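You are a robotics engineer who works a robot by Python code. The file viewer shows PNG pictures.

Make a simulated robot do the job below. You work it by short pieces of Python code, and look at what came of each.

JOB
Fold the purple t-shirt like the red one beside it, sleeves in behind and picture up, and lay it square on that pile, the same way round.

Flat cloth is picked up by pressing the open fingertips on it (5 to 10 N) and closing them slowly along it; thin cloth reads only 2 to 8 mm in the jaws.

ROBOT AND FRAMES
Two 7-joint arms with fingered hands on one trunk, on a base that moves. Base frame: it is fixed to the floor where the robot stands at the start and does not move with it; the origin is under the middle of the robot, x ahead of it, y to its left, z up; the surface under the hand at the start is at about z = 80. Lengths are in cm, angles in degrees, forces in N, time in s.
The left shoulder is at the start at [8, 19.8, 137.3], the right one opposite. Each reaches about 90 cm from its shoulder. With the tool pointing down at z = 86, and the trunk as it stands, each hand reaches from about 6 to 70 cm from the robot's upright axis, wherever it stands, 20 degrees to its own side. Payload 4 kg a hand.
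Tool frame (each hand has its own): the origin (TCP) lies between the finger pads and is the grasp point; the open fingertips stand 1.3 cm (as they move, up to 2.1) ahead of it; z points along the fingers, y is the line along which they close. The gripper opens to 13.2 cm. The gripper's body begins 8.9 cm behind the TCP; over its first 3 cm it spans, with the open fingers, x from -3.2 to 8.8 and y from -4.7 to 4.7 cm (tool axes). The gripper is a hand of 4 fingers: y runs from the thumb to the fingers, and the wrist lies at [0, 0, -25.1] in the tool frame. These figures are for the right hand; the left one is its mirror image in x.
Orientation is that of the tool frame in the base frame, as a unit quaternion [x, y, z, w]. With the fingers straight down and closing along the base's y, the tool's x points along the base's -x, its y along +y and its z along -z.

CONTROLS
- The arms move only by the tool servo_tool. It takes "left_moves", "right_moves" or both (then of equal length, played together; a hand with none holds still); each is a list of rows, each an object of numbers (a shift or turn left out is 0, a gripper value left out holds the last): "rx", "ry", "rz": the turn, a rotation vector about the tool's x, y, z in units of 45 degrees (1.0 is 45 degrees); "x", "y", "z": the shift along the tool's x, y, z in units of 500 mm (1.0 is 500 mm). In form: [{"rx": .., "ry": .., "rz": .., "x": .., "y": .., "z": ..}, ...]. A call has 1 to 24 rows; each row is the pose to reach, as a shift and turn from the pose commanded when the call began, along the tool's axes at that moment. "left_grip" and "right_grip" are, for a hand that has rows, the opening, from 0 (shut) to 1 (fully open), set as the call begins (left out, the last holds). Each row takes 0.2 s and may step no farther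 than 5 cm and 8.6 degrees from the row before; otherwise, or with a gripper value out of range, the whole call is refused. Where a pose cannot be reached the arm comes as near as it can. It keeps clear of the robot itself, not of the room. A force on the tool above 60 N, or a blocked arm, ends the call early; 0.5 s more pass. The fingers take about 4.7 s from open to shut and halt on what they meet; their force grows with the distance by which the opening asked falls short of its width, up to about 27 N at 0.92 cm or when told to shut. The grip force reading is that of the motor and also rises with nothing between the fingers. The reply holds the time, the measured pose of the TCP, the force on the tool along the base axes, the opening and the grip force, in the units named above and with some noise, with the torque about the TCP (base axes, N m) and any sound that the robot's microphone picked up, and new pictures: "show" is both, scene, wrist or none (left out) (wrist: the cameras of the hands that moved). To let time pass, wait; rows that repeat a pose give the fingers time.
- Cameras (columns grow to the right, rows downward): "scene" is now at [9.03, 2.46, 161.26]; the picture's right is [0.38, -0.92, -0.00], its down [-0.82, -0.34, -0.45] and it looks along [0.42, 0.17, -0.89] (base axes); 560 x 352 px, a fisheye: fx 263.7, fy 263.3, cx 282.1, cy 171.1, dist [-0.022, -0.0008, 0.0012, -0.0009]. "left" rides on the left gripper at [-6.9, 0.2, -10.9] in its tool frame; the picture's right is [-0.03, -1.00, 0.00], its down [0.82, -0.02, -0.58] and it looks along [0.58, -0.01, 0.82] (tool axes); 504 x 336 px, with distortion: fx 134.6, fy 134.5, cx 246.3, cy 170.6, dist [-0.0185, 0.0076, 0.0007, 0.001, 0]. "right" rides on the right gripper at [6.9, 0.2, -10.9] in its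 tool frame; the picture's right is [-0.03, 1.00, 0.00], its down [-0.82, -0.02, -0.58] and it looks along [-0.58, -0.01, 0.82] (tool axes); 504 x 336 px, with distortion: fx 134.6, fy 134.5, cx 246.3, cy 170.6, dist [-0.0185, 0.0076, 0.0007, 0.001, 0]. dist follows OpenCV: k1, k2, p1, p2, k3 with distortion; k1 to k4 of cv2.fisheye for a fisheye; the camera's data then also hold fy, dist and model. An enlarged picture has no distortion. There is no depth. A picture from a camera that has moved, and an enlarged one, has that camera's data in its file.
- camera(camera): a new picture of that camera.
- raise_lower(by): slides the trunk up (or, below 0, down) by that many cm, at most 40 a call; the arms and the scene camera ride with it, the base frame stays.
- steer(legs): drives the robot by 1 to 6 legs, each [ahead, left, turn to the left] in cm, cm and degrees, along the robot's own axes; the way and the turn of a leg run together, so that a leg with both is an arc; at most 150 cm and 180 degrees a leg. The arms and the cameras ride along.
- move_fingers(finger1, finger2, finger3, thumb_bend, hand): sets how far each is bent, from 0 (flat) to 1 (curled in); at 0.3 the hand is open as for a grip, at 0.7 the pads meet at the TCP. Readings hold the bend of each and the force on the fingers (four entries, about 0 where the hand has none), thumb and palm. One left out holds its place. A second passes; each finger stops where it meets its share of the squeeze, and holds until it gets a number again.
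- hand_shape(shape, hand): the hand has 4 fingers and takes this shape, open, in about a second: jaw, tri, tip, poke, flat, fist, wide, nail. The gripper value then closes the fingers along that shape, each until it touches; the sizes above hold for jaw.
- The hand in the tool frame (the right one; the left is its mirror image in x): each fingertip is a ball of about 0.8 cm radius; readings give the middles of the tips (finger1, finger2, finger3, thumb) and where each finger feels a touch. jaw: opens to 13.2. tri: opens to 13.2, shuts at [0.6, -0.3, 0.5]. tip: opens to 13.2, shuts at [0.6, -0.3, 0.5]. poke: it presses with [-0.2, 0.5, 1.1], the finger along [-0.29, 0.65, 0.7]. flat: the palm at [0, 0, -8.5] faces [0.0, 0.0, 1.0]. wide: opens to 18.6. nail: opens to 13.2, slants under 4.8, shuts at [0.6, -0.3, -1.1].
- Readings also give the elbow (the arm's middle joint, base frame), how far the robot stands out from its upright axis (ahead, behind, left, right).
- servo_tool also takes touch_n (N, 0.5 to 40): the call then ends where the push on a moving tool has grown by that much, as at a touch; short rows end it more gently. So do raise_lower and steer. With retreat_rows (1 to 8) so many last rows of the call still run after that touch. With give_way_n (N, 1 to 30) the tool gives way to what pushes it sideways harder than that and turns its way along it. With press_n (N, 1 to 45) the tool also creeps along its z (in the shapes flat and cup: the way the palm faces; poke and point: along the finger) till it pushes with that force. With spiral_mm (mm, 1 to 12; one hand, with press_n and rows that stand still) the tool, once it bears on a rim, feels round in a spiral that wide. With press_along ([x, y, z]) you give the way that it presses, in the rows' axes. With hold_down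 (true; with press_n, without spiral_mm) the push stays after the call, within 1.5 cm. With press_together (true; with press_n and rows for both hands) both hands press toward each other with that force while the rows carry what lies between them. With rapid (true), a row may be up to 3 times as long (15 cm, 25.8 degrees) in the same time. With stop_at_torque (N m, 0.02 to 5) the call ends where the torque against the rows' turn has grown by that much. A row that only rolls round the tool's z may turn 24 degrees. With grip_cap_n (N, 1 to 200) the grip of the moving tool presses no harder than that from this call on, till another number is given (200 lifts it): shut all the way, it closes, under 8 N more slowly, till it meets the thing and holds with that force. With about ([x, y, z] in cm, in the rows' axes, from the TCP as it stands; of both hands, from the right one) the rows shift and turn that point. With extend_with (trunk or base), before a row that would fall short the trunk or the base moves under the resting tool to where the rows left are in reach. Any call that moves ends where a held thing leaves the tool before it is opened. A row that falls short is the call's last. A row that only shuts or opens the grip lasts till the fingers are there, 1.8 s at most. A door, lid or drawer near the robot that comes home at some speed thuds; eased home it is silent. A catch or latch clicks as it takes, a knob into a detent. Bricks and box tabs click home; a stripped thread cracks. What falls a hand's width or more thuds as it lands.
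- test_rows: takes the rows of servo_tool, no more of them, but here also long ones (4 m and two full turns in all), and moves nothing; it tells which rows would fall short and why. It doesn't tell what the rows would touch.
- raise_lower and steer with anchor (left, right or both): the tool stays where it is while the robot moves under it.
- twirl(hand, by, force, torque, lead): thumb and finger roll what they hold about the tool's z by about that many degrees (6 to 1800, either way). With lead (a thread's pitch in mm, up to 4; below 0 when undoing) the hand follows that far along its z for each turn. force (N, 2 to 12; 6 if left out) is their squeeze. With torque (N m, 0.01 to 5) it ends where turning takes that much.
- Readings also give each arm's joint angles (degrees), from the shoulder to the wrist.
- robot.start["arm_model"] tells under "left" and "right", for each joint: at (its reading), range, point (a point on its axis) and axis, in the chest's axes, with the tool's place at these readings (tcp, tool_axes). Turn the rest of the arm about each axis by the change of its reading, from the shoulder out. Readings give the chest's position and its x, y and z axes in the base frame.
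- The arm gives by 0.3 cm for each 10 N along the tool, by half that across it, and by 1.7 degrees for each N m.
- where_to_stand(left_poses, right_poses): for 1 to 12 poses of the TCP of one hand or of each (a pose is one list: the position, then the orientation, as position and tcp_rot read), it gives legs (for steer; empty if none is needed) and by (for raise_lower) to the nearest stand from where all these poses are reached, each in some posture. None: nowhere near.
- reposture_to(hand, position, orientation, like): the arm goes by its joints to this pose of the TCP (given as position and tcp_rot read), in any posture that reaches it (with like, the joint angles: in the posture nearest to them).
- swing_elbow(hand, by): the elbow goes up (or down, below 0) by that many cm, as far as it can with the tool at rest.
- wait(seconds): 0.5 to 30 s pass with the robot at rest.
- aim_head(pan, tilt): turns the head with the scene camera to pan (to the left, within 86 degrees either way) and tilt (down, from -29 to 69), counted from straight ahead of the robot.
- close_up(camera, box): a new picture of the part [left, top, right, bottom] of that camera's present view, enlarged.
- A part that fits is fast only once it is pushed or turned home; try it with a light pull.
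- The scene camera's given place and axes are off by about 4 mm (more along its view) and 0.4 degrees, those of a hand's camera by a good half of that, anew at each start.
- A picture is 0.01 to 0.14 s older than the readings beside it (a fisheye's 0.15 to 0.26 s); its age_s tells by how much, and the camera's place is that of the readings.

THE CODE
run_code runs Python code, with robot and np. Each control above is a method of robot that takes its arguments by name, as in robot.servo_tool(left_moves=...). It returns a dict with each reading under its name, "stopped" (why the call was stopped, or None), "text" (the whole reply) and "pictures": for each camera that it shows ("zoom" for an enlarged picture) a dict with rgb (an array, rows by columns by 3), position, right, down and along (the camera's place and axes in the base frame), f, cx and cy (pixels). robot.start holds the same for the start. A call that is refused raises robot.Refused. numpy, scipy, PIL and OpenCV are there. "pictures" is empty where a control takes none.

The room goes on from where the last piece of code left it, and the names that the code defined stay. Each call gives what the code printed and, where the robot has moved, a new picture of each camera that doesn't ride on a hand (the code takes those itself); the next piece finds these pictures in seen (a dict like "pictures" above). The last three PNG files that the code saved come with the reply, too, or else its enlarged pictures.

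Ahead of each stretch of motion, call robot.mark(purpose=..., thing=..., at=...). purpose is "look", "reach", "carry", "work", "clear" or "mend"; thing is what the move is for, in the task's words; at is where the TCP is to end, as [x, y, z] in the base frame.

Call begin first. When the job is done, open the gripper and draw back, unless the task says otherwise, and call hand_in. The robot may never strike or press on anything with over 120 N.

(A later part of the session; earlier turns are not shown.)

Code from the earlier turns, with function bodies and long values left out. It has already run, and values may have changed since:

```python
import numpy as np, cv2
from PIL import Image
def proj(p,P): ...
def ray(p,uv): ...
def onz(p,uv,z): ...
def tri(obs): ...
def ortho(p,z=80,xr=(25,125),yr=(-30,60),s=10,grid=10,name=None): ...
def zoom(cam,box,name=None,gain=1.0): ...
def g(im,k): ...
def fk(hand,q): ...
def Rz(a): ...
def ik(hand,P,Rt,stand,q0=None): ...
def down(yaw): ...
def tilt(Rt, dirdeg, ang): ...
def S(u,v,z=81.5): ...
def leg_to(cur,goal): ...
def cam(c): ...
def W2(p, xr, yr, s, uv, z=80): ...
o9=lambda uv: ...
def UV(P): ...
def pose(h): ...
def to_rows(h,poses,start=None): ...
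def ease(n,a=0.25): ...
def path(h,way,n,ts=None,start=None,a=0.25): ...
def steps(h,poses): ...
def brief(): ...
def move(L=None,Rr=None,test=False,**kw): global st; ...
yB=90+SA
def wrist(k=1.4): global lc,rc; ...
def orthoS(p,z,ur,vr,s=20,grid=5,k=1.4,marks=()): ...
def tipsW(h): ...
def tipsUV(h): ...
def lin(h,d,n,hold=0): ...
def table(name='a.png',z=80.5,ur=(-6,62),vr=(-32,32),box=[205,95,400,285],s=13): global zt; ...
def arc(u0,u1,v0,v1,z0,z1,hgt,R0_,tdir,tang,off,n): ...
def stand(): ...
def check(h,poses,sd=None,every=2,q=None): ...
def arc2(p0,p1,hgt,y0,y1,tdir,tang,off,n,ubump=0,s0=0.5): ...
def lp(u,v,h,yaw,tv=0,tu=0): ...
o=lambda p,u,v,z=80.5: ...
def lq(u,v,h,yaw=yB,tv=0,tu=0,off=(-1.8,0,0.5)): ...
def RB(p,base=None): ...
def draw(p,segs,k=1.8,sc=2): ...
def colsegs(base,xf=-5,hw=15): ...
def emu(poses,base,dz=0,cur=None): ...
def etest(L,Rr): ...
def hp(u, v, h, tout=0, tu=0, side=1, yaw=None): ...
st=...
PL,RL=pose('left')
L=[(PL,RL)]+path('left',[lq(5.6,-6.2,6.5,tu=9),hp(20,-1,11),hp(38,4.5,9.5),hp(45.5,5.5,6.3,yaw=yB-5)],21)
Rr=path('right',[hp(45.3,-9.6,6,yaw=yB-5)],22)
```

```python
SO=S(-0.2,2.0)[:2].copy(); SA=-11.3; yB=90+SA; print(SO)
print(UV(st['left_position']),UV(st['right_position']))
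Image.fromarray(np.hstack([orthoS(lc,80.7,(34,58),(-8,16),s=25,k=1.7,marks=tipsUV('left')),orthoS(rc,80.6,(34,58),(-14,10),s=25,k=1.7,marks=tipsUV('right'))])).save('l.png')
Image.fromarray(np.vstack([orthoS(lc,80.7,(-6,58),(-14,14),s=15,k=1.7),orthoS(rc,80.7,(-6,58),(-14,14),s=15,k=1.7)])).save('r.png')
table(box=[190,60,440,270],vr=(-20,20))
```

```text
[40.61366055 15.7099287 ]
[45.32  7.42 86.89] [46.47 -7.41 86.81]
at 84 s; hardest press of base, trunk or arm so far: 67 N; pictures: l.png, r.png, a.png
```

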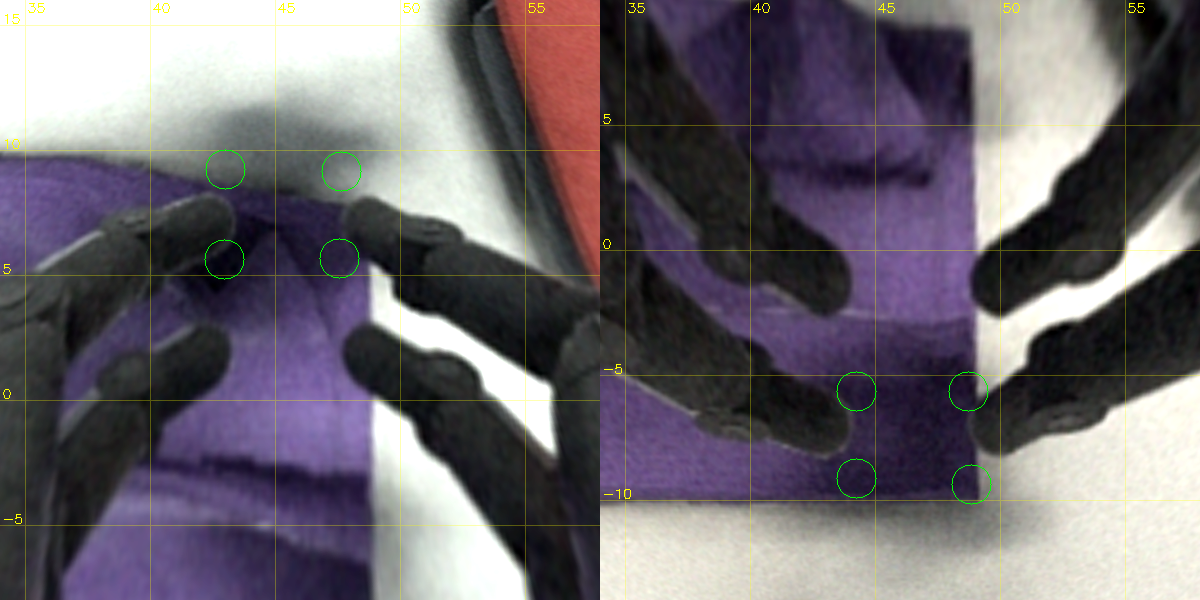

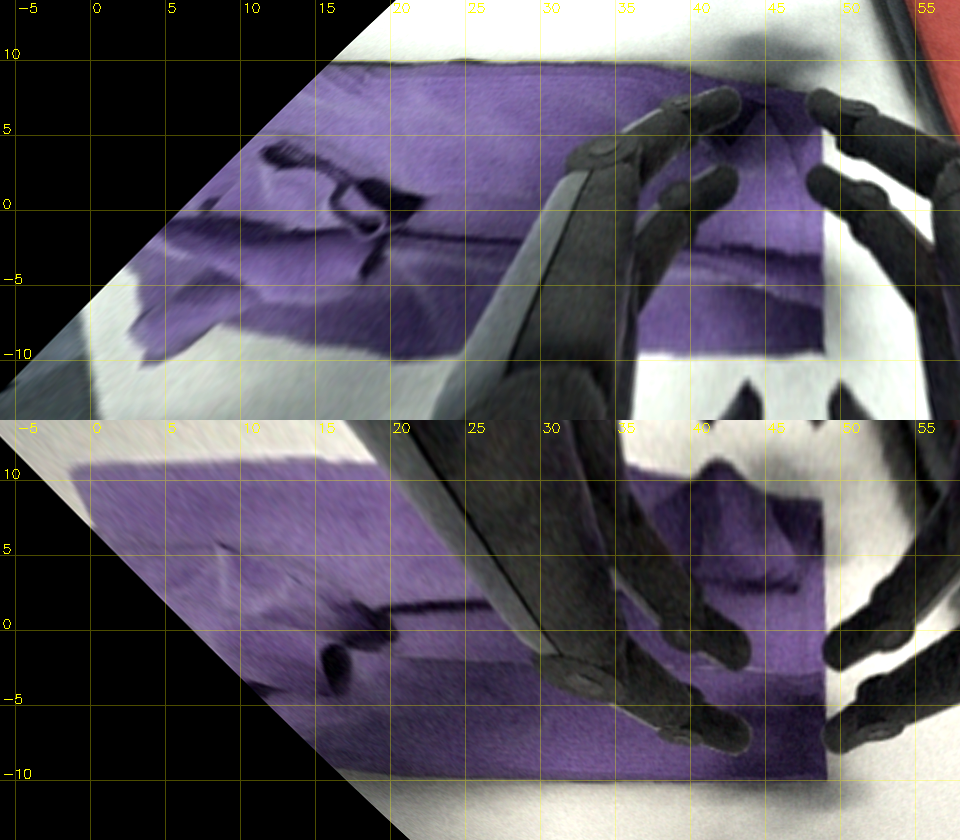

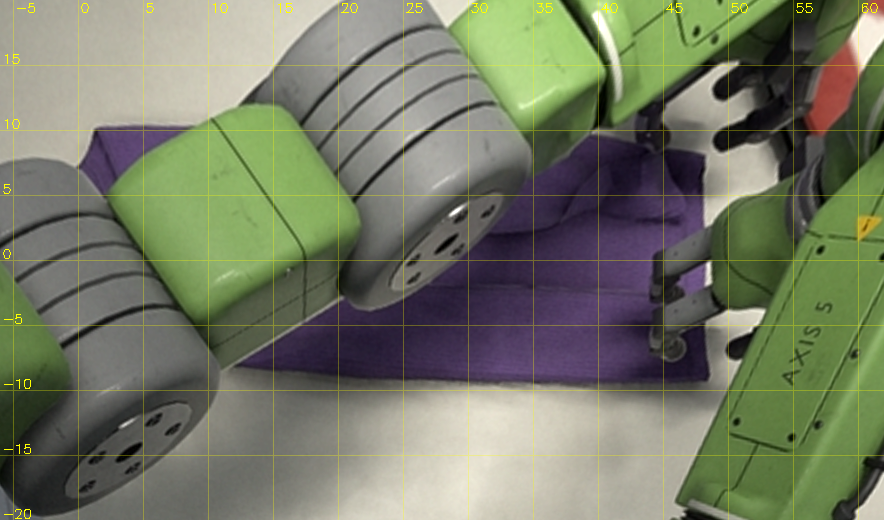

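```python
L=path('left',[hp(45.6,7.2,1.9)],6); Rr=path('right',[hp(45.6,-7.4,1.7)],6)
etest(L+[hp(45.6,7.2,0.5),hp(44,7.2,0.5),hp(44,6,0.5)],Rr+[hp(45.6,-7.4,0.5),hp(44,-7.4,0.5),hp(44,-6.2,0.5)])
move(L,Rr,left_grip=3.6/13.2,right_grip=3.6/13.2)
move(lin('left',[0,0,-0.7],2,7),lin('right',[0,0,-0.6],2,7),press_n=7)
wrist(1.6)
```

```text
every row is in reach
L steps (np.float64(0.86), np.float64(0.06))
R steps (np.float64(0.89), np.float64(0.03))
t 86.7 stopped None {"left joints allow a turn about the tool's z of": [100.0, -240.0], "right joints allow a turn about the tool's z of": [160.0, -210.0], 'hardest press of base, trunk or arm so far': '67 N', 'stops so far': 1}
left [86.75, 13.89, 82.82] uv [45.6   7.26 82.82] F [1.0, 1.0, -0.3] w 3.46 gf 0.1 ff [0.0, 0.0, 0.1, 0.0, 0.0, 0.1] q [-24.0, 34.9, 25.2, 31.4, 143.6, 111.6, -71.3]
   tips [[-1.78, 2.57, 0.5], [1.82, 2.65, 0.49], [1.83, -2.63, 0.5], [-1.75, -2.59, 0.46]] bend [0.59, 0.59, 0.59, 0.6]
right [83.75, -0.48, 82.51] uv [45.47 -7.42 82.51] F [0.5, -0.2, 0.7] w 3.58 gf 0.1 ff [0.0, 0.0, 0.1, 0.0, 0.0, 0.0] q [-13.2, -13.5, 54.1, 64.8, 130.6, 133.3, 22.8]
   tips [[1.75, 2.55, 0.57], [-1.76, 2.58, 0.51], [-1.83, -2.58, 0.5], [1.98, -2.55, 0.51]] bend [0.59, 0.59, 0.59, 0.59]
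chest [44.21, -27.96, 129.92] [43.92, -27.92, 47.6]
L steps (np.float64(0.35), np.float64(0.0))
R steps (np.float64(0.3), np.float64(0.0))
t 89.0 stopped None {'left_mean force': [-0.31, 1.41, 7.1], 'right_mean force': [-0.36, -0.99, 7.1], "left joints allow a turn about the tool's z of": [110.0, -240.0], "right joints allow a turn about the tool's z of": [150.0, -210.0], 'hardest press of base, trunk or arm so far': '67 N', 'stops so far': 1}
left [86.84, 13.88, 81.85] uv [45.69  7.26 81.85] F [-0.8, 1.5, 7.2] w 3.46 gf 0.1 ff [0.0, 0.0, 0.0, 0.0, 0.1, 0.1] q [-23.9, 36.8, 22.3, 30.4, 145.1, 108.8, -70.0]
   tips [[-1.78, 2.57, 0.5], [1.82, 2.65, 0.49], [1.83, -2.63, 0.5], [-1.75, -2.59, 0.46]] bend [0.59, 0.59, 0.59, 0.6]
right [83.78, -0.38, 81.79] uv [45.48 -7.32 81.79] F [0.0, -1.6, 7.3] w 3.46 gf 0.1 ff [0.0, 0.1, 0.1, 0.1, 0.1, 0.0] q [-13.3, -12.7, 52.2, 64.8, 131.8, 131.3, 24.2]
   tips [[1.75, 2.55, 0.57], [-1.76, 2.58, 0.51], [-1.83, -2.58, 0.5], [1.9, -2.58, 0.56]] bend [0.59, 0.59, 0.59, 0.6]
chest [44.06, -28.08, 129.93] [43.92, -27.93, 47.6]
at 89 s; hardest press of base, trunk or arm so far: 67 N; pictures: scene, l.png, r.png
```

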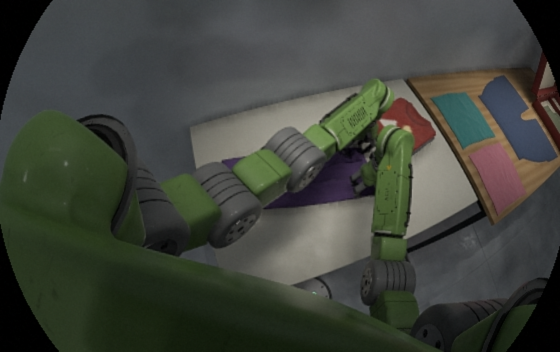

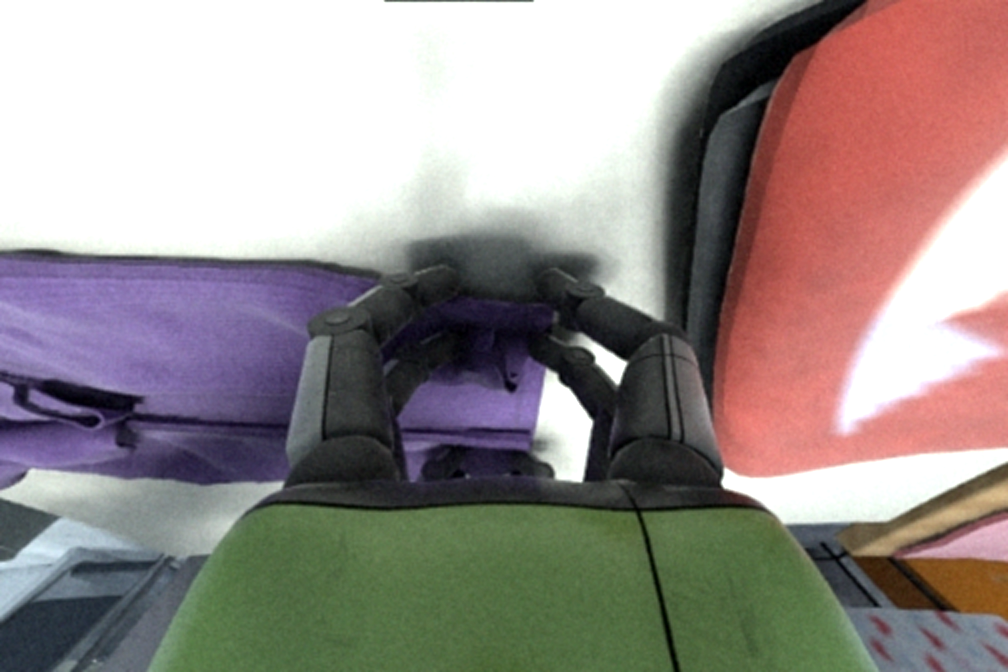

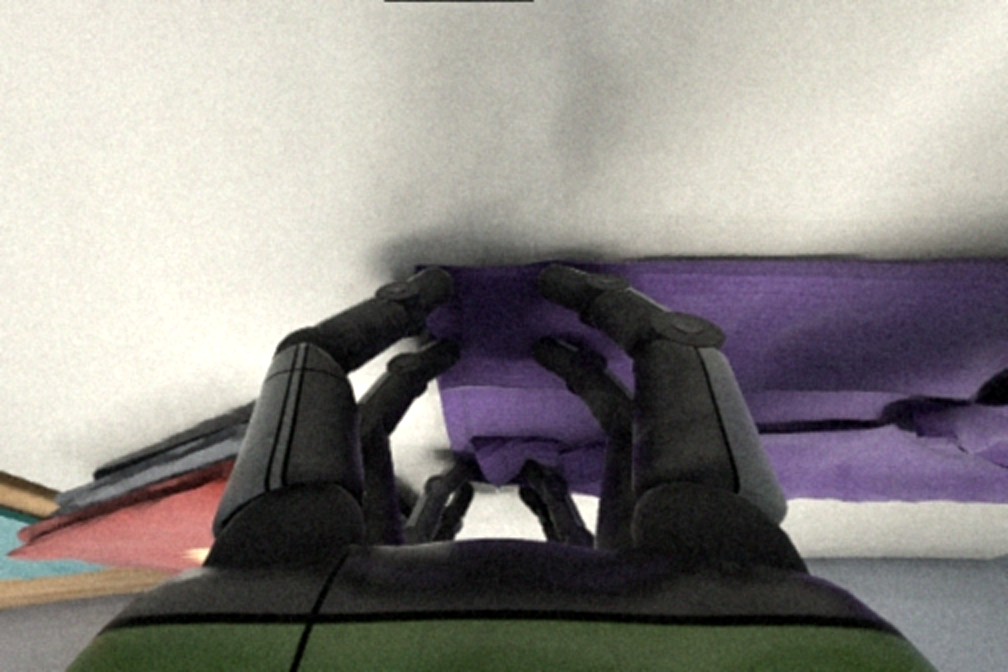

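```python
def prof(h,d,fr,hold):
    P,Rt=pose(h); w=Rz(SA)@np.array(d,float); a=[(P+w*f,Rt) for f in fr]; return a+[a[-1]]*hold
robot.mark(purpose='work',thing='purple t-shirt: pinch the hem corners',at=[float(v) for v in S(44.3,7.2,81.8)])
fr=[0.35,0.55,0.75,0.9,1]
move(prof('left',[-1.3,0,0],fr,5),prof('right',[-1.3,0,0],fr,5),press_n=7,left_grip=0,right_grip=0)
zoom('left',[180,110,320,245],'l.png',2.4); zoom('right',[180,100,320,250],'r.png',2.4)
```

```text
L steps (np.float64(0.46), np.float64(0.0))
R steps (np.float64(0.46), np.float64(0.0))
t 91.5 stopped None {'left_mean force': [1.26, 0.33, 6.1], 'right_mean force': [0.6, -0.08, 7.5], "left joints allow a turn about the tool's z of": [100.0, -240.0], "right joints allow a turn about the tool's z of": [150.0, -210.0], 'hardest press of base, trunk or arm so far': '67 N', 'stops so far': 1}
left [85.59, 14.18, 81.84] uv [44.4   7.31 81.84] F [1.7, 0.5, 5.4] w 0.0 gf 27.6 ff [0.0, 0.0, 0.1, 0.0, 0.0, 0.0] q [-23.1, 32.1, 26.2, 33.1, 143.9, 111.3, -72.0]
   tips [[-1.74, 0.46, 0.71], [1.78, 0.83, 0.52], [1.82, -1.01, 0.54], [-1.75, -0.4, 0.46]] bend [0.71, 0.7, 0.69, 0.7]
right [82.52, -0.17, 81.83] uv [44.21 -7.36 81.83] F [0.4, 0.5, 5.8] w 0.0 gf 27.1 ff [0.0, 0.0, 0.0, 0.1, 0.0, 0.1] q [-14.9, -13.7, 52.5, 65.9, 131.6, 131.8, 25.5]
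   tips [[1.79, 1.06, 0.63], [-1.79, 0.67, 0.64], [-1.76, -1.15, 0.55], [1.73, -0.6, 0.65]] bend [0.68, 0.7, 0.68, 0.7]
chest [44.09, -28.05, 129.93] [43.92, -27.92, 47.6]
at 92 s; hardest press of base, trunk or arm so far: 67 N; pictures: scene, l.png, r.png
```

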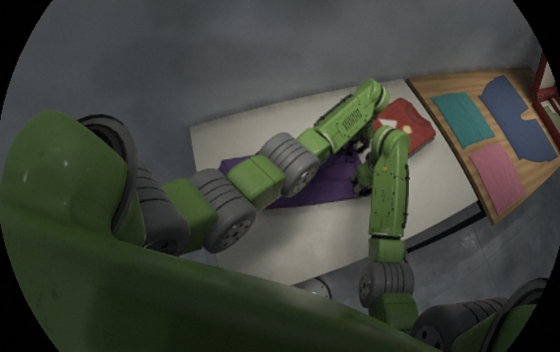

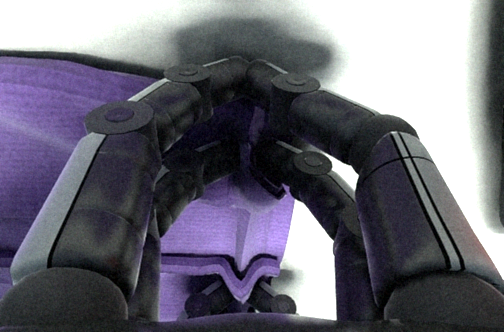

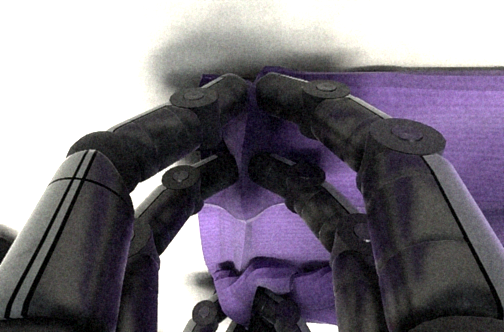

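```python
b=st['robot x, y, heading']; D2=[b[0]-16*np.cos(np.radians(SA)),b[1]-16*np.sin(np.radians(SA)),b[2]]; print(D2)
for tl,tr in[(0,0),(4,8),(6,12)]:
    L=path('left',[hp(41.5,7.3,5.0,tl*0.2),hp(36,7.3,10.8,tl*0.6),hp(31,7.3,15.5,tl)],10)
    Rr=path('right',[hp(41.5,-7.4,5.0,tr*0.2,side=-1),hp(36,-7.4,10.8,tr*0.6,side=-1),hp(31,-7.4,15.5,tr,side=-1)],10)
    A2=[hp(u,7.3,h,tl) for u,h in[(12,12),(9,9),(6,6),(3.5,3.5),(2,3.5),(0,7)]]; B2=[hp(u,-7.4,h,tr,side=-1) for u,h in[(12,12),(9,9),(6,6),(3.5,3.5),(2,3.5),(0,7)]]
    print(tl,tr); etest(L+emu(A2,D2),Rr+emu(B2,D2))
sd=(D2[0],D2[1],D2[2],130)
q=np.array([-10,-30,60,70,130,130,-80.]); pl=check('left',A2,sd,1,q); pr=check('right',B2,sd,1)
```

```text
[np.float64(28.230165463254195), np.float64(-24.78486169211972), 47.6]
0 0
right hand would fall short: row 16 (row 16: the arm would meet the other arm; short by 3.4 cm and 0.0 degrees; no clear posture reaches the last pose from here; it does with the base -7.1 cm ahead and -7.1 to the left and the trunk moved by -15.0; with extend_with the robot looks for a place from which the rows are in reach)
4 8
every row is in reach
6 12
every row is in reach
left 0 [12.    7.35 92.8 ] [  -8.   -5.   77.   37.  123.  149. -110.] err 0.0 elbow(robot) [ 23.2  17.5 111.5]
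left 1 [ 9.    7.35 89.8 ] [  -5.  -11.   76.   42.  126.  145. -110.] err 0.0 elbow(robot) [ 21.3  18.5 109.6]
left 2 [ 6.    7.35 86.8 ] [  -2.  -16.   73.   47.  129.  140. -110.] err 0.0 elbow(robot) [ 19.4  19.3 107.9]
left 3 [ 3.5   7.35 84.3 ] [   1.  -19.   71.   49.  132.  136. -110.] err 0.0 elbow(robot) [ 18.   19.9 106.7]
left 4 [ 2.    7.35 84.3 ] [   3.  -21.   72.   50.  132.  136. -112.] err 0.0 elbow(robot) [ 17.3  20.2 106.6]
left 5 [-0.    7.35 87.8 ] [   5.  -26.   82.   49.  127.  143. -119.] err 0.0 elbow(robot) [ 16.5  20.5 108.5]
right 0 [12.   -7.5  92.79] [-39. -27.  65.  85. 121. 144.  41.] err 0.0 elbow(robot) [ 12.2 -16.2 104. ]
right 1 [ 9.   -7.5  89.79] [-44. -24.  57.  86. 125. 137.  50.] err 0.0 elbow(robot) [ 11.7 -16.  102.6]
right 2 [ 6.   -7.5  86.79] [-49. -21.  51.  85. 129. 131.  59.] err 0.0 elbow(robot) [ 11.5 -15.6 101.6]
right 3 [ 3.5  -7.5  84.29] [-53. -18.  46.  84. 131. 125.  67.] err 0.0 elbow(robot) [ 11.4 -15.2 100.9]
right 4 [ 2.   -7.5  84.29] [-55. -17.  46.  83. 131. 125.  69.] err 0.0 elbow(robot) [ 11.5 -14.6 101. ]
right 5 [ 0.   -7.5  87.79] [-58. -16.  51.  81. 125. 133.  66.] err 0.0 elbow(robot) [ 12.1 -13.1 102.2]
at 94 s; hardest press of base, trunk or arm so far: 67 N; pictures: scene
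```

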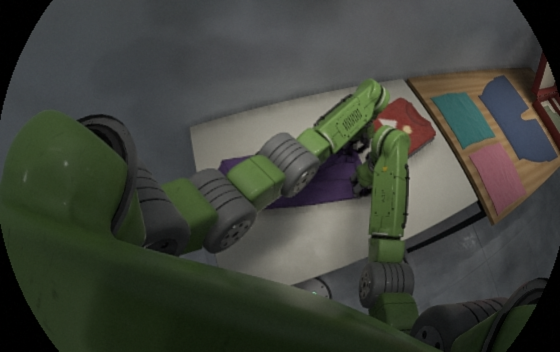

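```python
tl,tr=4,8
L=path('left',[hp(41.5,7.3,5.0,tl*0.2),hp(36,7.3,10.8,tl*0.6),hp(31,7.3,15.5,tl)],13)
Rr=path('right',[hp(41.5,-7.4,5.0,tr*0.2,side=-1),hp(36,-7.4,10.8,tr*0.6,side=-1),hp(31,-7.4,15.5,tr,side=-1)],13)
robot.mark(purpose='work',thing='purple t-shirt: fold the hem up to the neck',at=[float(v) for v in S(3.7,7.3,84)])
move(L,Rr)
wrist(1.6); zoom('scene',[200,100,400,240],'a.png',1.8)
```

```text
L steps (np.float64(1.86), np.float64(0.43))
R steps (np.float64(1.85), np.float64(0.86))
t 97.8 stopped None {"left joints allow a turn about the tool's z of": [70.0, -290.0], "right joints allow a turn about the tool's z of": [150.0, -210.0], 'hardest press of base, trunk or arm so far': '67 N', 'stops so far': 1}
left [72.3, 16.72, 96.0] uv [30.87  7.2  96.  ] F [2.4, 1.7, -0.3] w 0.0 gf 27.2 ff [0.1, 0.0, 0.0, 0.1, 0.1, 0.0] q [-11.8, -0.7, 75.3, 38.4, 116.2, 155.8, -112.5]
   tips [[-1.74, 0.46, 0.71], [1.78, 0.83, 0.52], [1.82, -1.01, 0.54], [-1.75, -0.4, 0.46]] bend [0.71, 0.7, 0.69, 0.7]
right [69.54, 2.3, 96.01] uv [30.99 -7.48 96.01] F [1.5, 0.5, -0.3] w 0.0 gf 27.1 ff [0.1, 0.0, 0.0, 0.0, 0.1, 0.0] q [-34.4, -28.7, 78.9, 72.4, 114.6, 153.7, 28.2]
   tips [[1.75, 0.9, 0.59], [-1.79, 0.67, 0.64], [-1.76, -1.15, 0.55], [1.73, -0.6, 0.65]] bend [0.68, 0.7, 0.69, 0.7]
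chest [44.1, -27.97, 130.3] [43.92, -27.92, 47.6]
at 99 s; hardest press of base, trunk or arm so far: 67 N; pictures: scene, l.png, r.png, a.png
```

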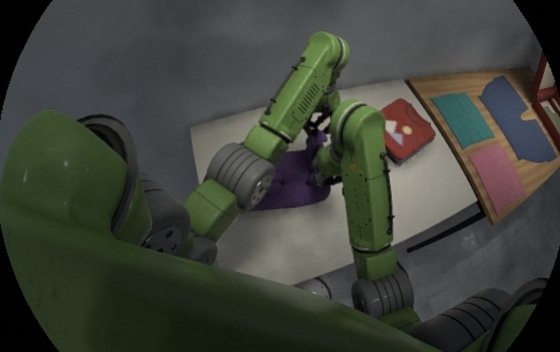

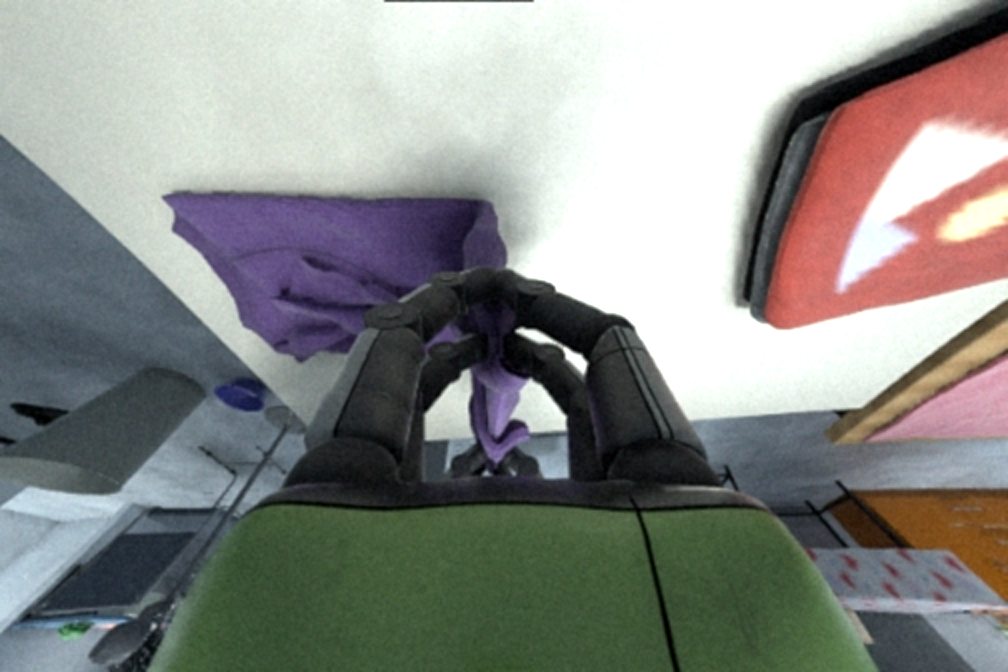

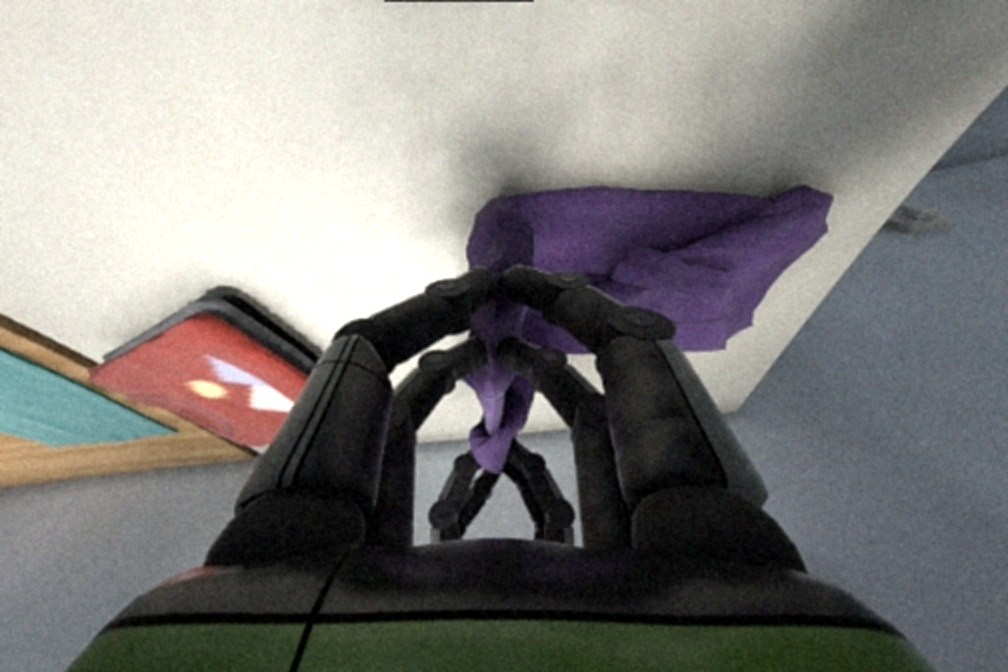

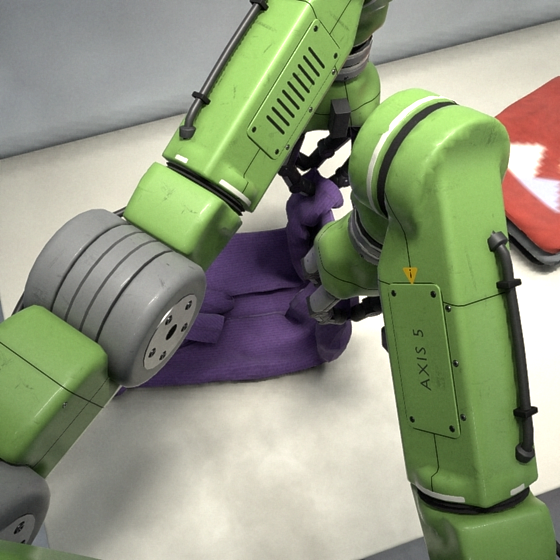

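```python
Image.fromarray(np.vstack([orthoS(lc,80.7,(-8,40),(-14,14),s=18,k=1.9),orthoS(rc,80.7,(-8,40),(-14,14),s=18,k=1.9)])).save('a.png')
leg=leg_to(np.array(st['robot x, y, heading']),D2); print(leg)
st=robot.steer(legs=[leg],touch_n=25); brief()
lc0,rc0=lc,rc
wrist(1.6)
Image.fromarray(np.hstack([np.vstack([orthoS(p,80.7,(-8,36),(-14,14),s=15,k=1.9) for p in ps]) for ps in[(lc0,rc0),(lc,rc)]])).save('a.png')
```

```text
[-8.264533261866267, 13.70027335360525, 0.0]
t 103.1 stopped None {'hardest press of base, trunk or arm so far': '67 N', 'stops so far': 1}
left [56.56, 19.64, 95.98] uv [14.87  6.98 95.98] F [1.0, 0.7, -0.5] w 0.0 gf 27.1 ff [0.0, 0.0, 0.0, 0.0, 0.1, 0.1] q [-11.8, -0.5, 75.2, 38.4, 116.2, 155.7, -112.5]
   tips [[-1.74, 0.46, 0.71], [1.78, 0.83, 0.52], [1.82, -1.01, 0.54], [-1.75, -0.4, 0.46]] bend [0.71, 0.7, 0.69, 0.7]
right [53.84, 5.2, 96.0] uv [15.03 -7.71 96.  ] F [0.1, -0.8, -0.1] w 0.0 gf 26.9 ff [0.0, 0.1, 0.1, 0.0, 0.1, 0.0] q [-34.3, -28.6, 78.9, 72.3, 114.6, 153.7, 28.2]
   tips [[1.75, 0.9, 0.59], [-1.79, 0.67, 0.64], [-1.76, -1.15, 0.55], [1.73, -0.6, 0.65]] bend [0.68, 0.7, 0.69, 0.7]
chest [28.45, -25.14, 130.3] [28.32, -25.03, 47.8]
at 103 s; hardest press of base, trunk or arm so far: 67 N; pictures: scene, l.png, r.png, a.png
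```

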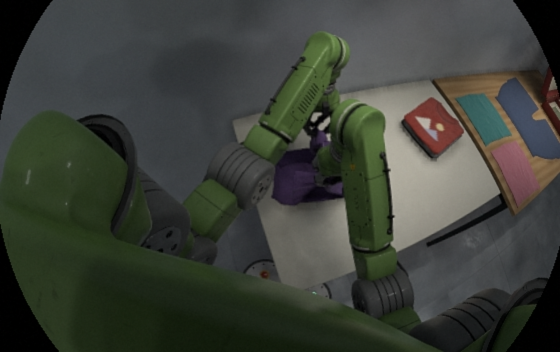

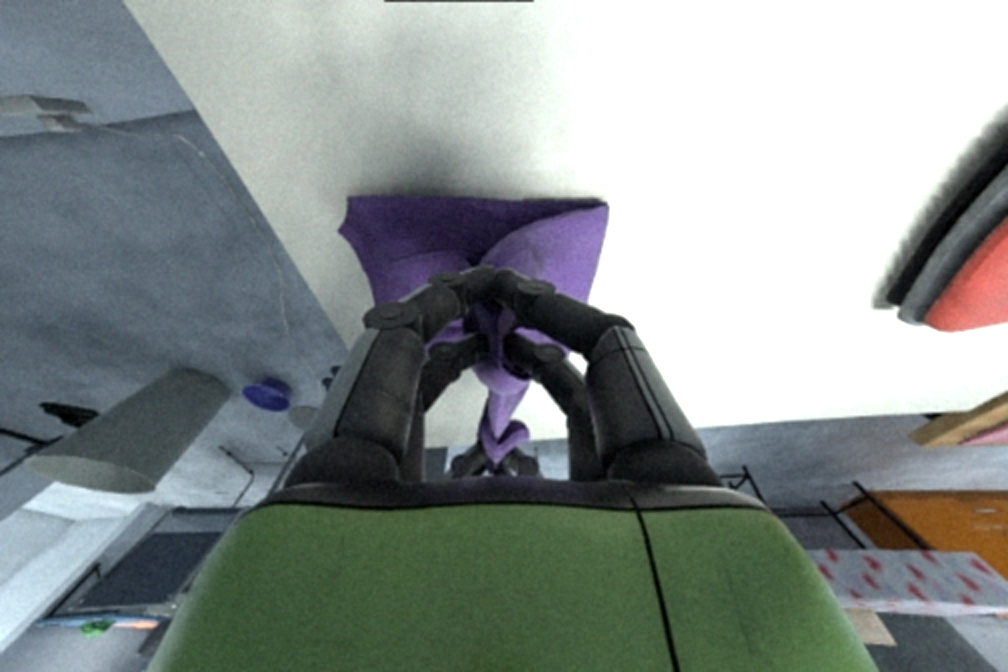

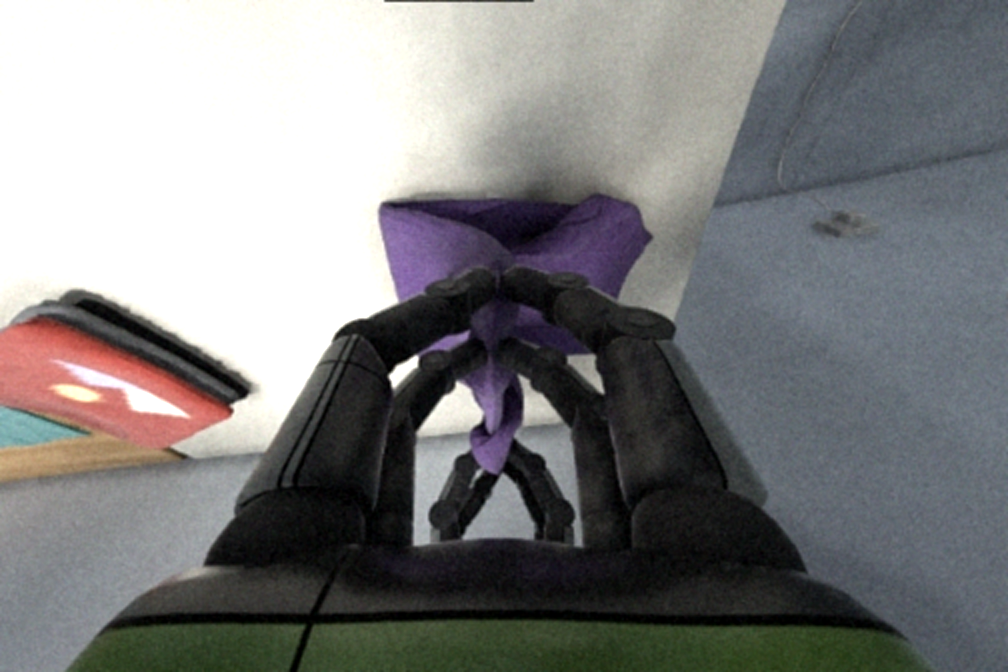

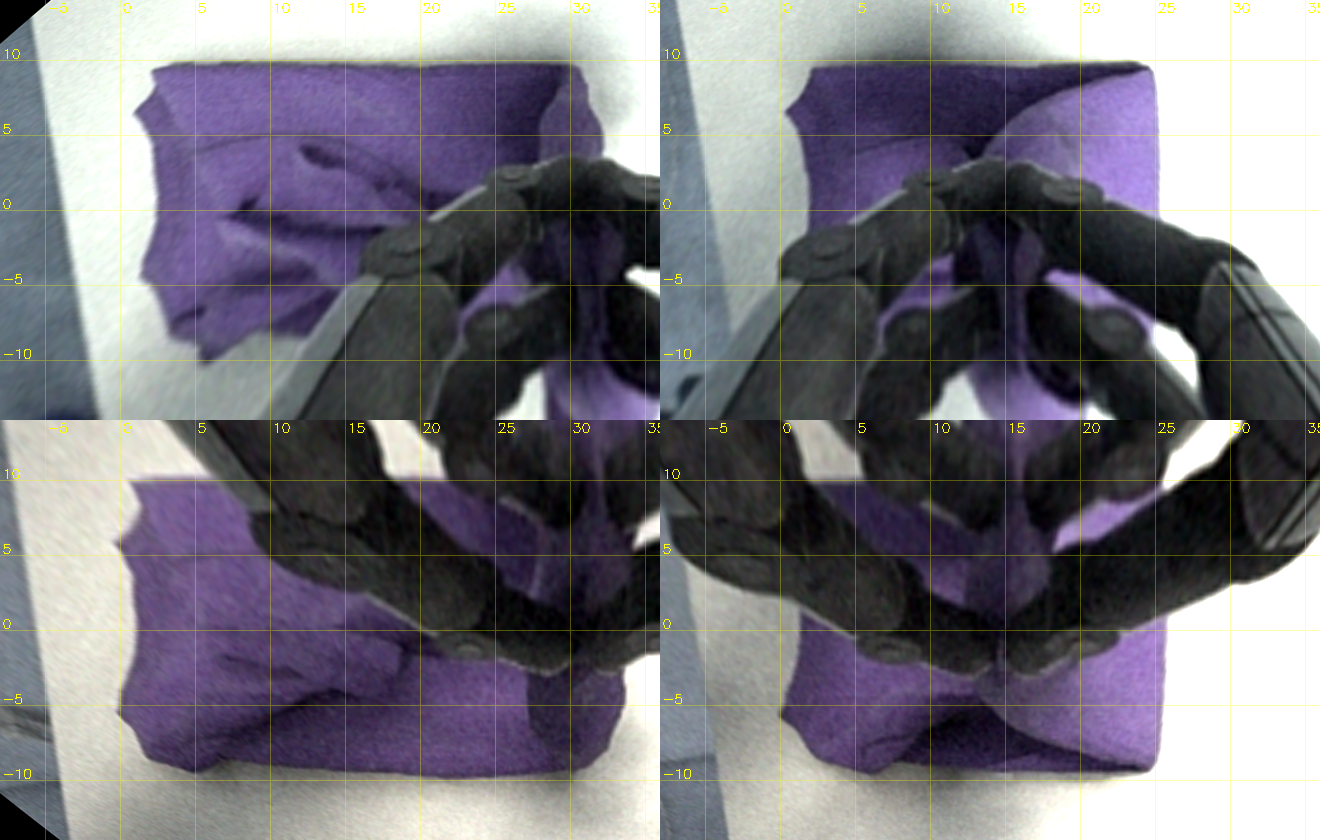

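```python
wp=[(11.3,12.8),(7.3,8.4),(4.2,3.6)]
L=path('left',[hp(u,7.3,h,tl) for u,h in wp],12); Rr=path('right',[hp(u,-7.4,h,tr,side=-1) for u,h in wp],12)
t=move(L,Rr,test=True)
if 'every row' in t['text']:
    move(L,Rr)
    wrist(1.6)
    Image.fromarray(np.hstack([orthoS(p,81.0,(-6,30),(-14,14),s=18,k=1.9) for p in (lc,rc)])).save('a.png')
```

```text
L steps (np.float64(1.64), np.float64(0.08))
R steps (np.float64(1.66), np.float64(0.18))
every row is in reach
left fingertips at the last pose, as now bent (base frame): [[46.0, 23.9, 83.6], [45.0, 20.4, 84.0], [46.8, 20.0, 83.9], [46.9, 23.7, 83.8]]
right fingertips at the last pose, as now bent (base frame): [[41.9, 6.1, 83.6], [42.9, 9.5, 84.1], [44.7, 9.1, 84.2], [43.5, 5.7, 83.6]]
L steps (np.float64(1.64), np.float64(0.08))
R steps (np.float64(1.66), np.float64(0.18))
t 106.8 stopped None {"left joints allow a turn about the tool's z of": [70.0, -300.0], "right joints allow a turn about the tool's z of": [110.0, -250.0], 'hardest press of base, trunk or arm so far': '67 N', 'stops so far': 1}
left [46.09, 22.13, 84.4] uv [ 4.11  7.37 84.4 ] F [1.7, -0.1, 0.2] w 0.0 gf 27.0 ff [0.0, 0.0, 0.0, 0.0, 0.1, 0.1] q [-0.2, -19.4, 70.8, 50.6, 133.1, 133.0, -107.1]
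   tips [[-1.74, 0.46, 0.71], [1.77, 0.86, 0.4], [1.82, -1.01, 0.54], [-1.75, -0.4, 0.46]] bend [0.71, 0.7, 0.69, 0.7]
right [43.27, 7.52, 84.48] uv [ 4.21 -7.51 84.48] F [0.6, 0.2, 0.5] w 0.0 gf 27.3 ff [0.0, 0.0, 0.1, 0.0, 0.1, 0.0] q [-51.1, -17.5, 51.3, 76.5, 130.9, 128.9, 63.1]
   tips [[1.75, 0.9, 0.59], [-1.79, 0.67, 0.64], [-1.76, -1.15, 0.55], [1.73, -0.6, 0.65]] bend [0.68, 0.7, 0.69, 0.7]
chest [28.33, -25.15, 130.23] [28.32, -25.03, 47.8]
at 107 s; hardest press of base, trunk or arm so far: 67 N; pictures: scene, l.png, r.png, a.png
```

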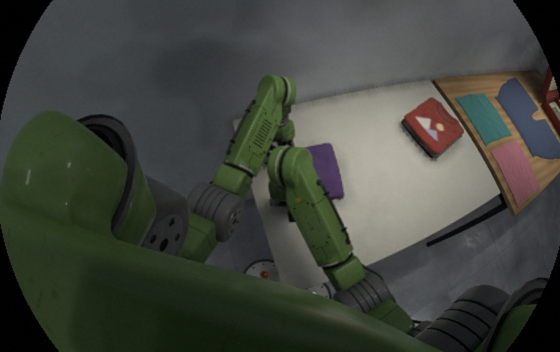

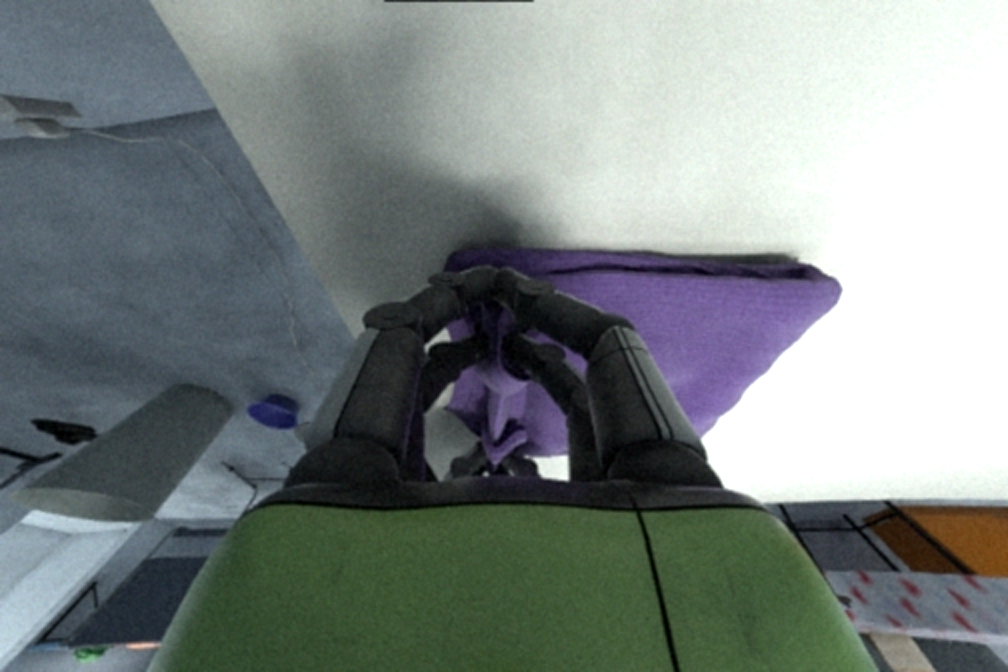

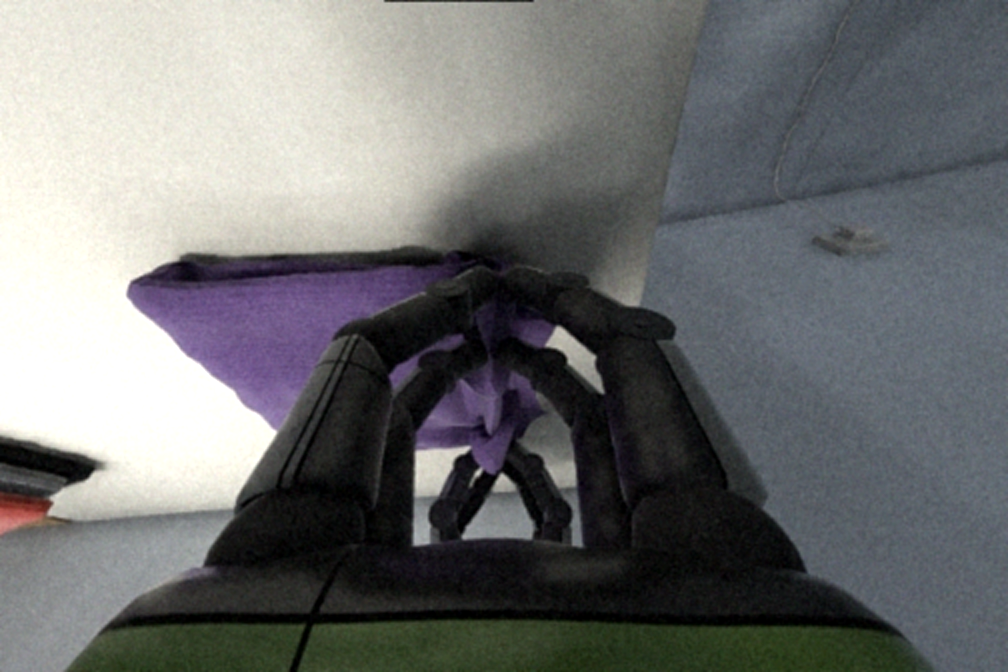

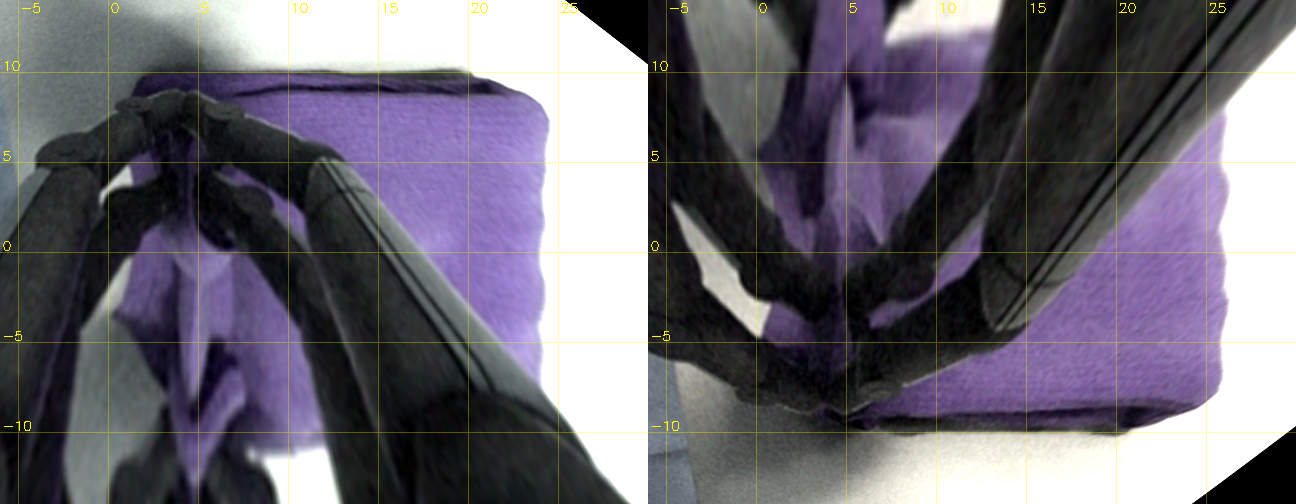

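```python
zq=zoom('scene',[255,125,360,230],'r.png',1.8)
Image.fromarray(np.hstack([orthoS(zq,81.6,(-6,30),(-14,14),s=18,k=1.7),orthoS(lc,82.3,(-6,30),(-14,14),s=18,k=1.7)])).save('a.png')
zoom('left',[200,110,430,240],'l.png',1.7)
```

```text
at 110 s; hardest press of base, trunk or arm so far: 67 N; pictures: r.png, a.png, l.png
```

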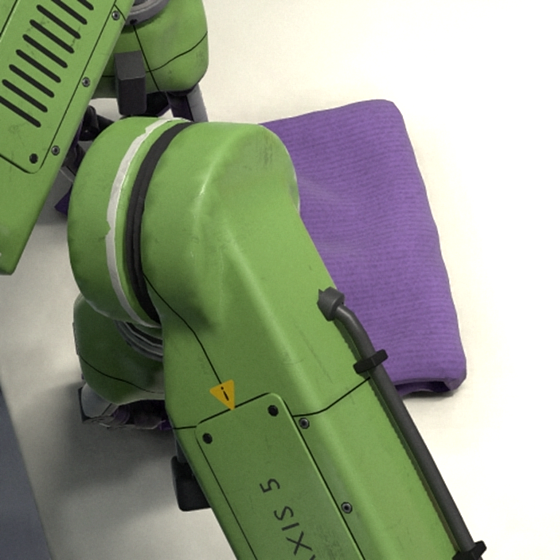

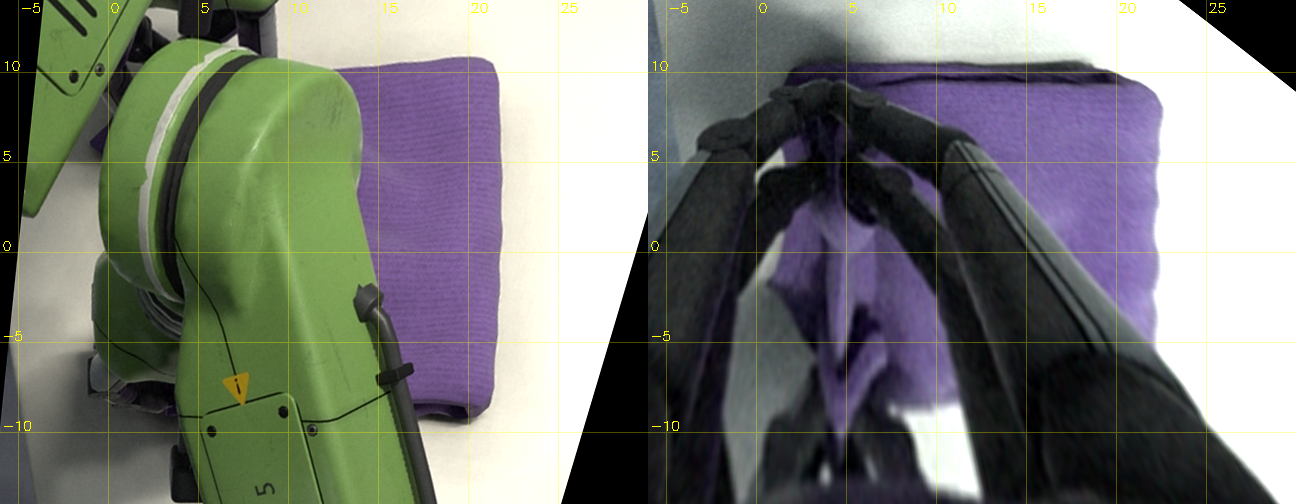

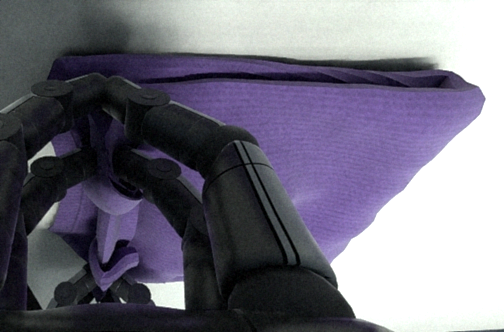

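```python
PL,RL=pose('left'); PR,RR=pose('right')
ts=[0,0.13,0.3,0.7,1]
L=[(PL,RL)]*3+path('left',[hp(2.6,7.3,5.0,tl),hp(3.2,7.3,8.5,tl),hp(14,7.4,9.3,2,-4),hp(20.3,7.6,7,0,-8)],17,ts=ts)
Rr=[(PR,RR)]*3+path('right',[hp(2.6,-7.4,5.0,tr,side=-1),hp(3.2,-7.4,8.5,tr,side=-1),hp(14,-7.3,9.3,4,-4,side=-1),hp(20.3,-7.2,7,0,-8,side=-1)],17,ts=ts)
t=move(L,Rr,test=True)
if 'every row' in t['text']:
    robot.mark(purpose='reach',thing='folded purple t-shirt: its folded edge',at=[float(v) for v in S(20.3,7.6,82)])
    move(L,Rr,left_grip=4.2/13.2,right_grip=4.2/13.2)
    wrist(1.6)
    Image.fromarray(np.hstack([orthoS(p,82.0,(-6,30),(-14,14),s=18,k=1.8,marks=tipsUV(h)) for p,h in ((lc,'left'),(rc,'right'))])).save('a.png')
```

```text
L steps (np.float64(2.44), np.float64(1.07))
R steps (np.float64(2.44), np.float64(1.35))
every row is in reach
left fingertips at the last pose, as now bent (base frame): [[61.9, 20.9, 87.2], [60.8, 17.5, 87.4], [62.6, 17.1, 87.1], [62.8, 20.7, 87.3]]
right fingertips at the last pose, as now bent (base frame): [[57.7, 3.1, 87.3], [58.8, 6.5, 87.2], [60.5, 6.2, 87.1], [59.3, 2.7, 87.0]]
L steps (np.float64(2.44), np.float64(1.07))
R steps (np.float64(2.44), np.float64(1.35))
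t 117.1 stopped None {"left joints allow a turn about the tool's z of": [90.0, -280.0], "right joints allow a turn about the tool's z of": [160.0, -210.0], 'hardest press of base, trunk or arm so far': '67 N', 'stops so far': 1}
left [62.13, 19.06, 87.79] uv [20.44  7.5  87.79] F [0.5, 0.5, 0.4] w 4.19 gf 0.1 ff [0.0, 0.0, 0.0, 0.0, 0.1, 0.0] q [-19.8, 16.4, 51.5, 32.0, 125.2, 134.3, -90.2]
   tips [[-1.8, 2.82, 0.58], [1.8, 2.89, 0.54], [1.75, -2.83, 0.47], [-1.82, -2.88, 0.55]] bend [0.58, 0.57, 0.57, 0.57]
right [59.22, 4.63, 87.76] uv [20.42 -7.22 87.76] F [-1.0, -0.8, -0.3] w 4.22 gf 0.1 ff [0.1, 0.0, 0.1, 0.0, 0.0, 0.0] q [-21.0, -18.6, 65.0, 64.3, 130.2, 145.6, 24.8]
   tips [[1.8, 2.89, 0.47], [-1.83, 2.92, 0.44], [-1.81, -2.86, 0.51], [1.83, -2.84, 0.55]] bend [0.57, 0.57, 0.57, 0.57]
chest [28.46, -25.13, 130.23] [28.32, -25.03, 47.8]
at 117 s; hardest press of base, trunk or arm so far: 67 N; pictures: scene, l.png, r.png, a.png
```

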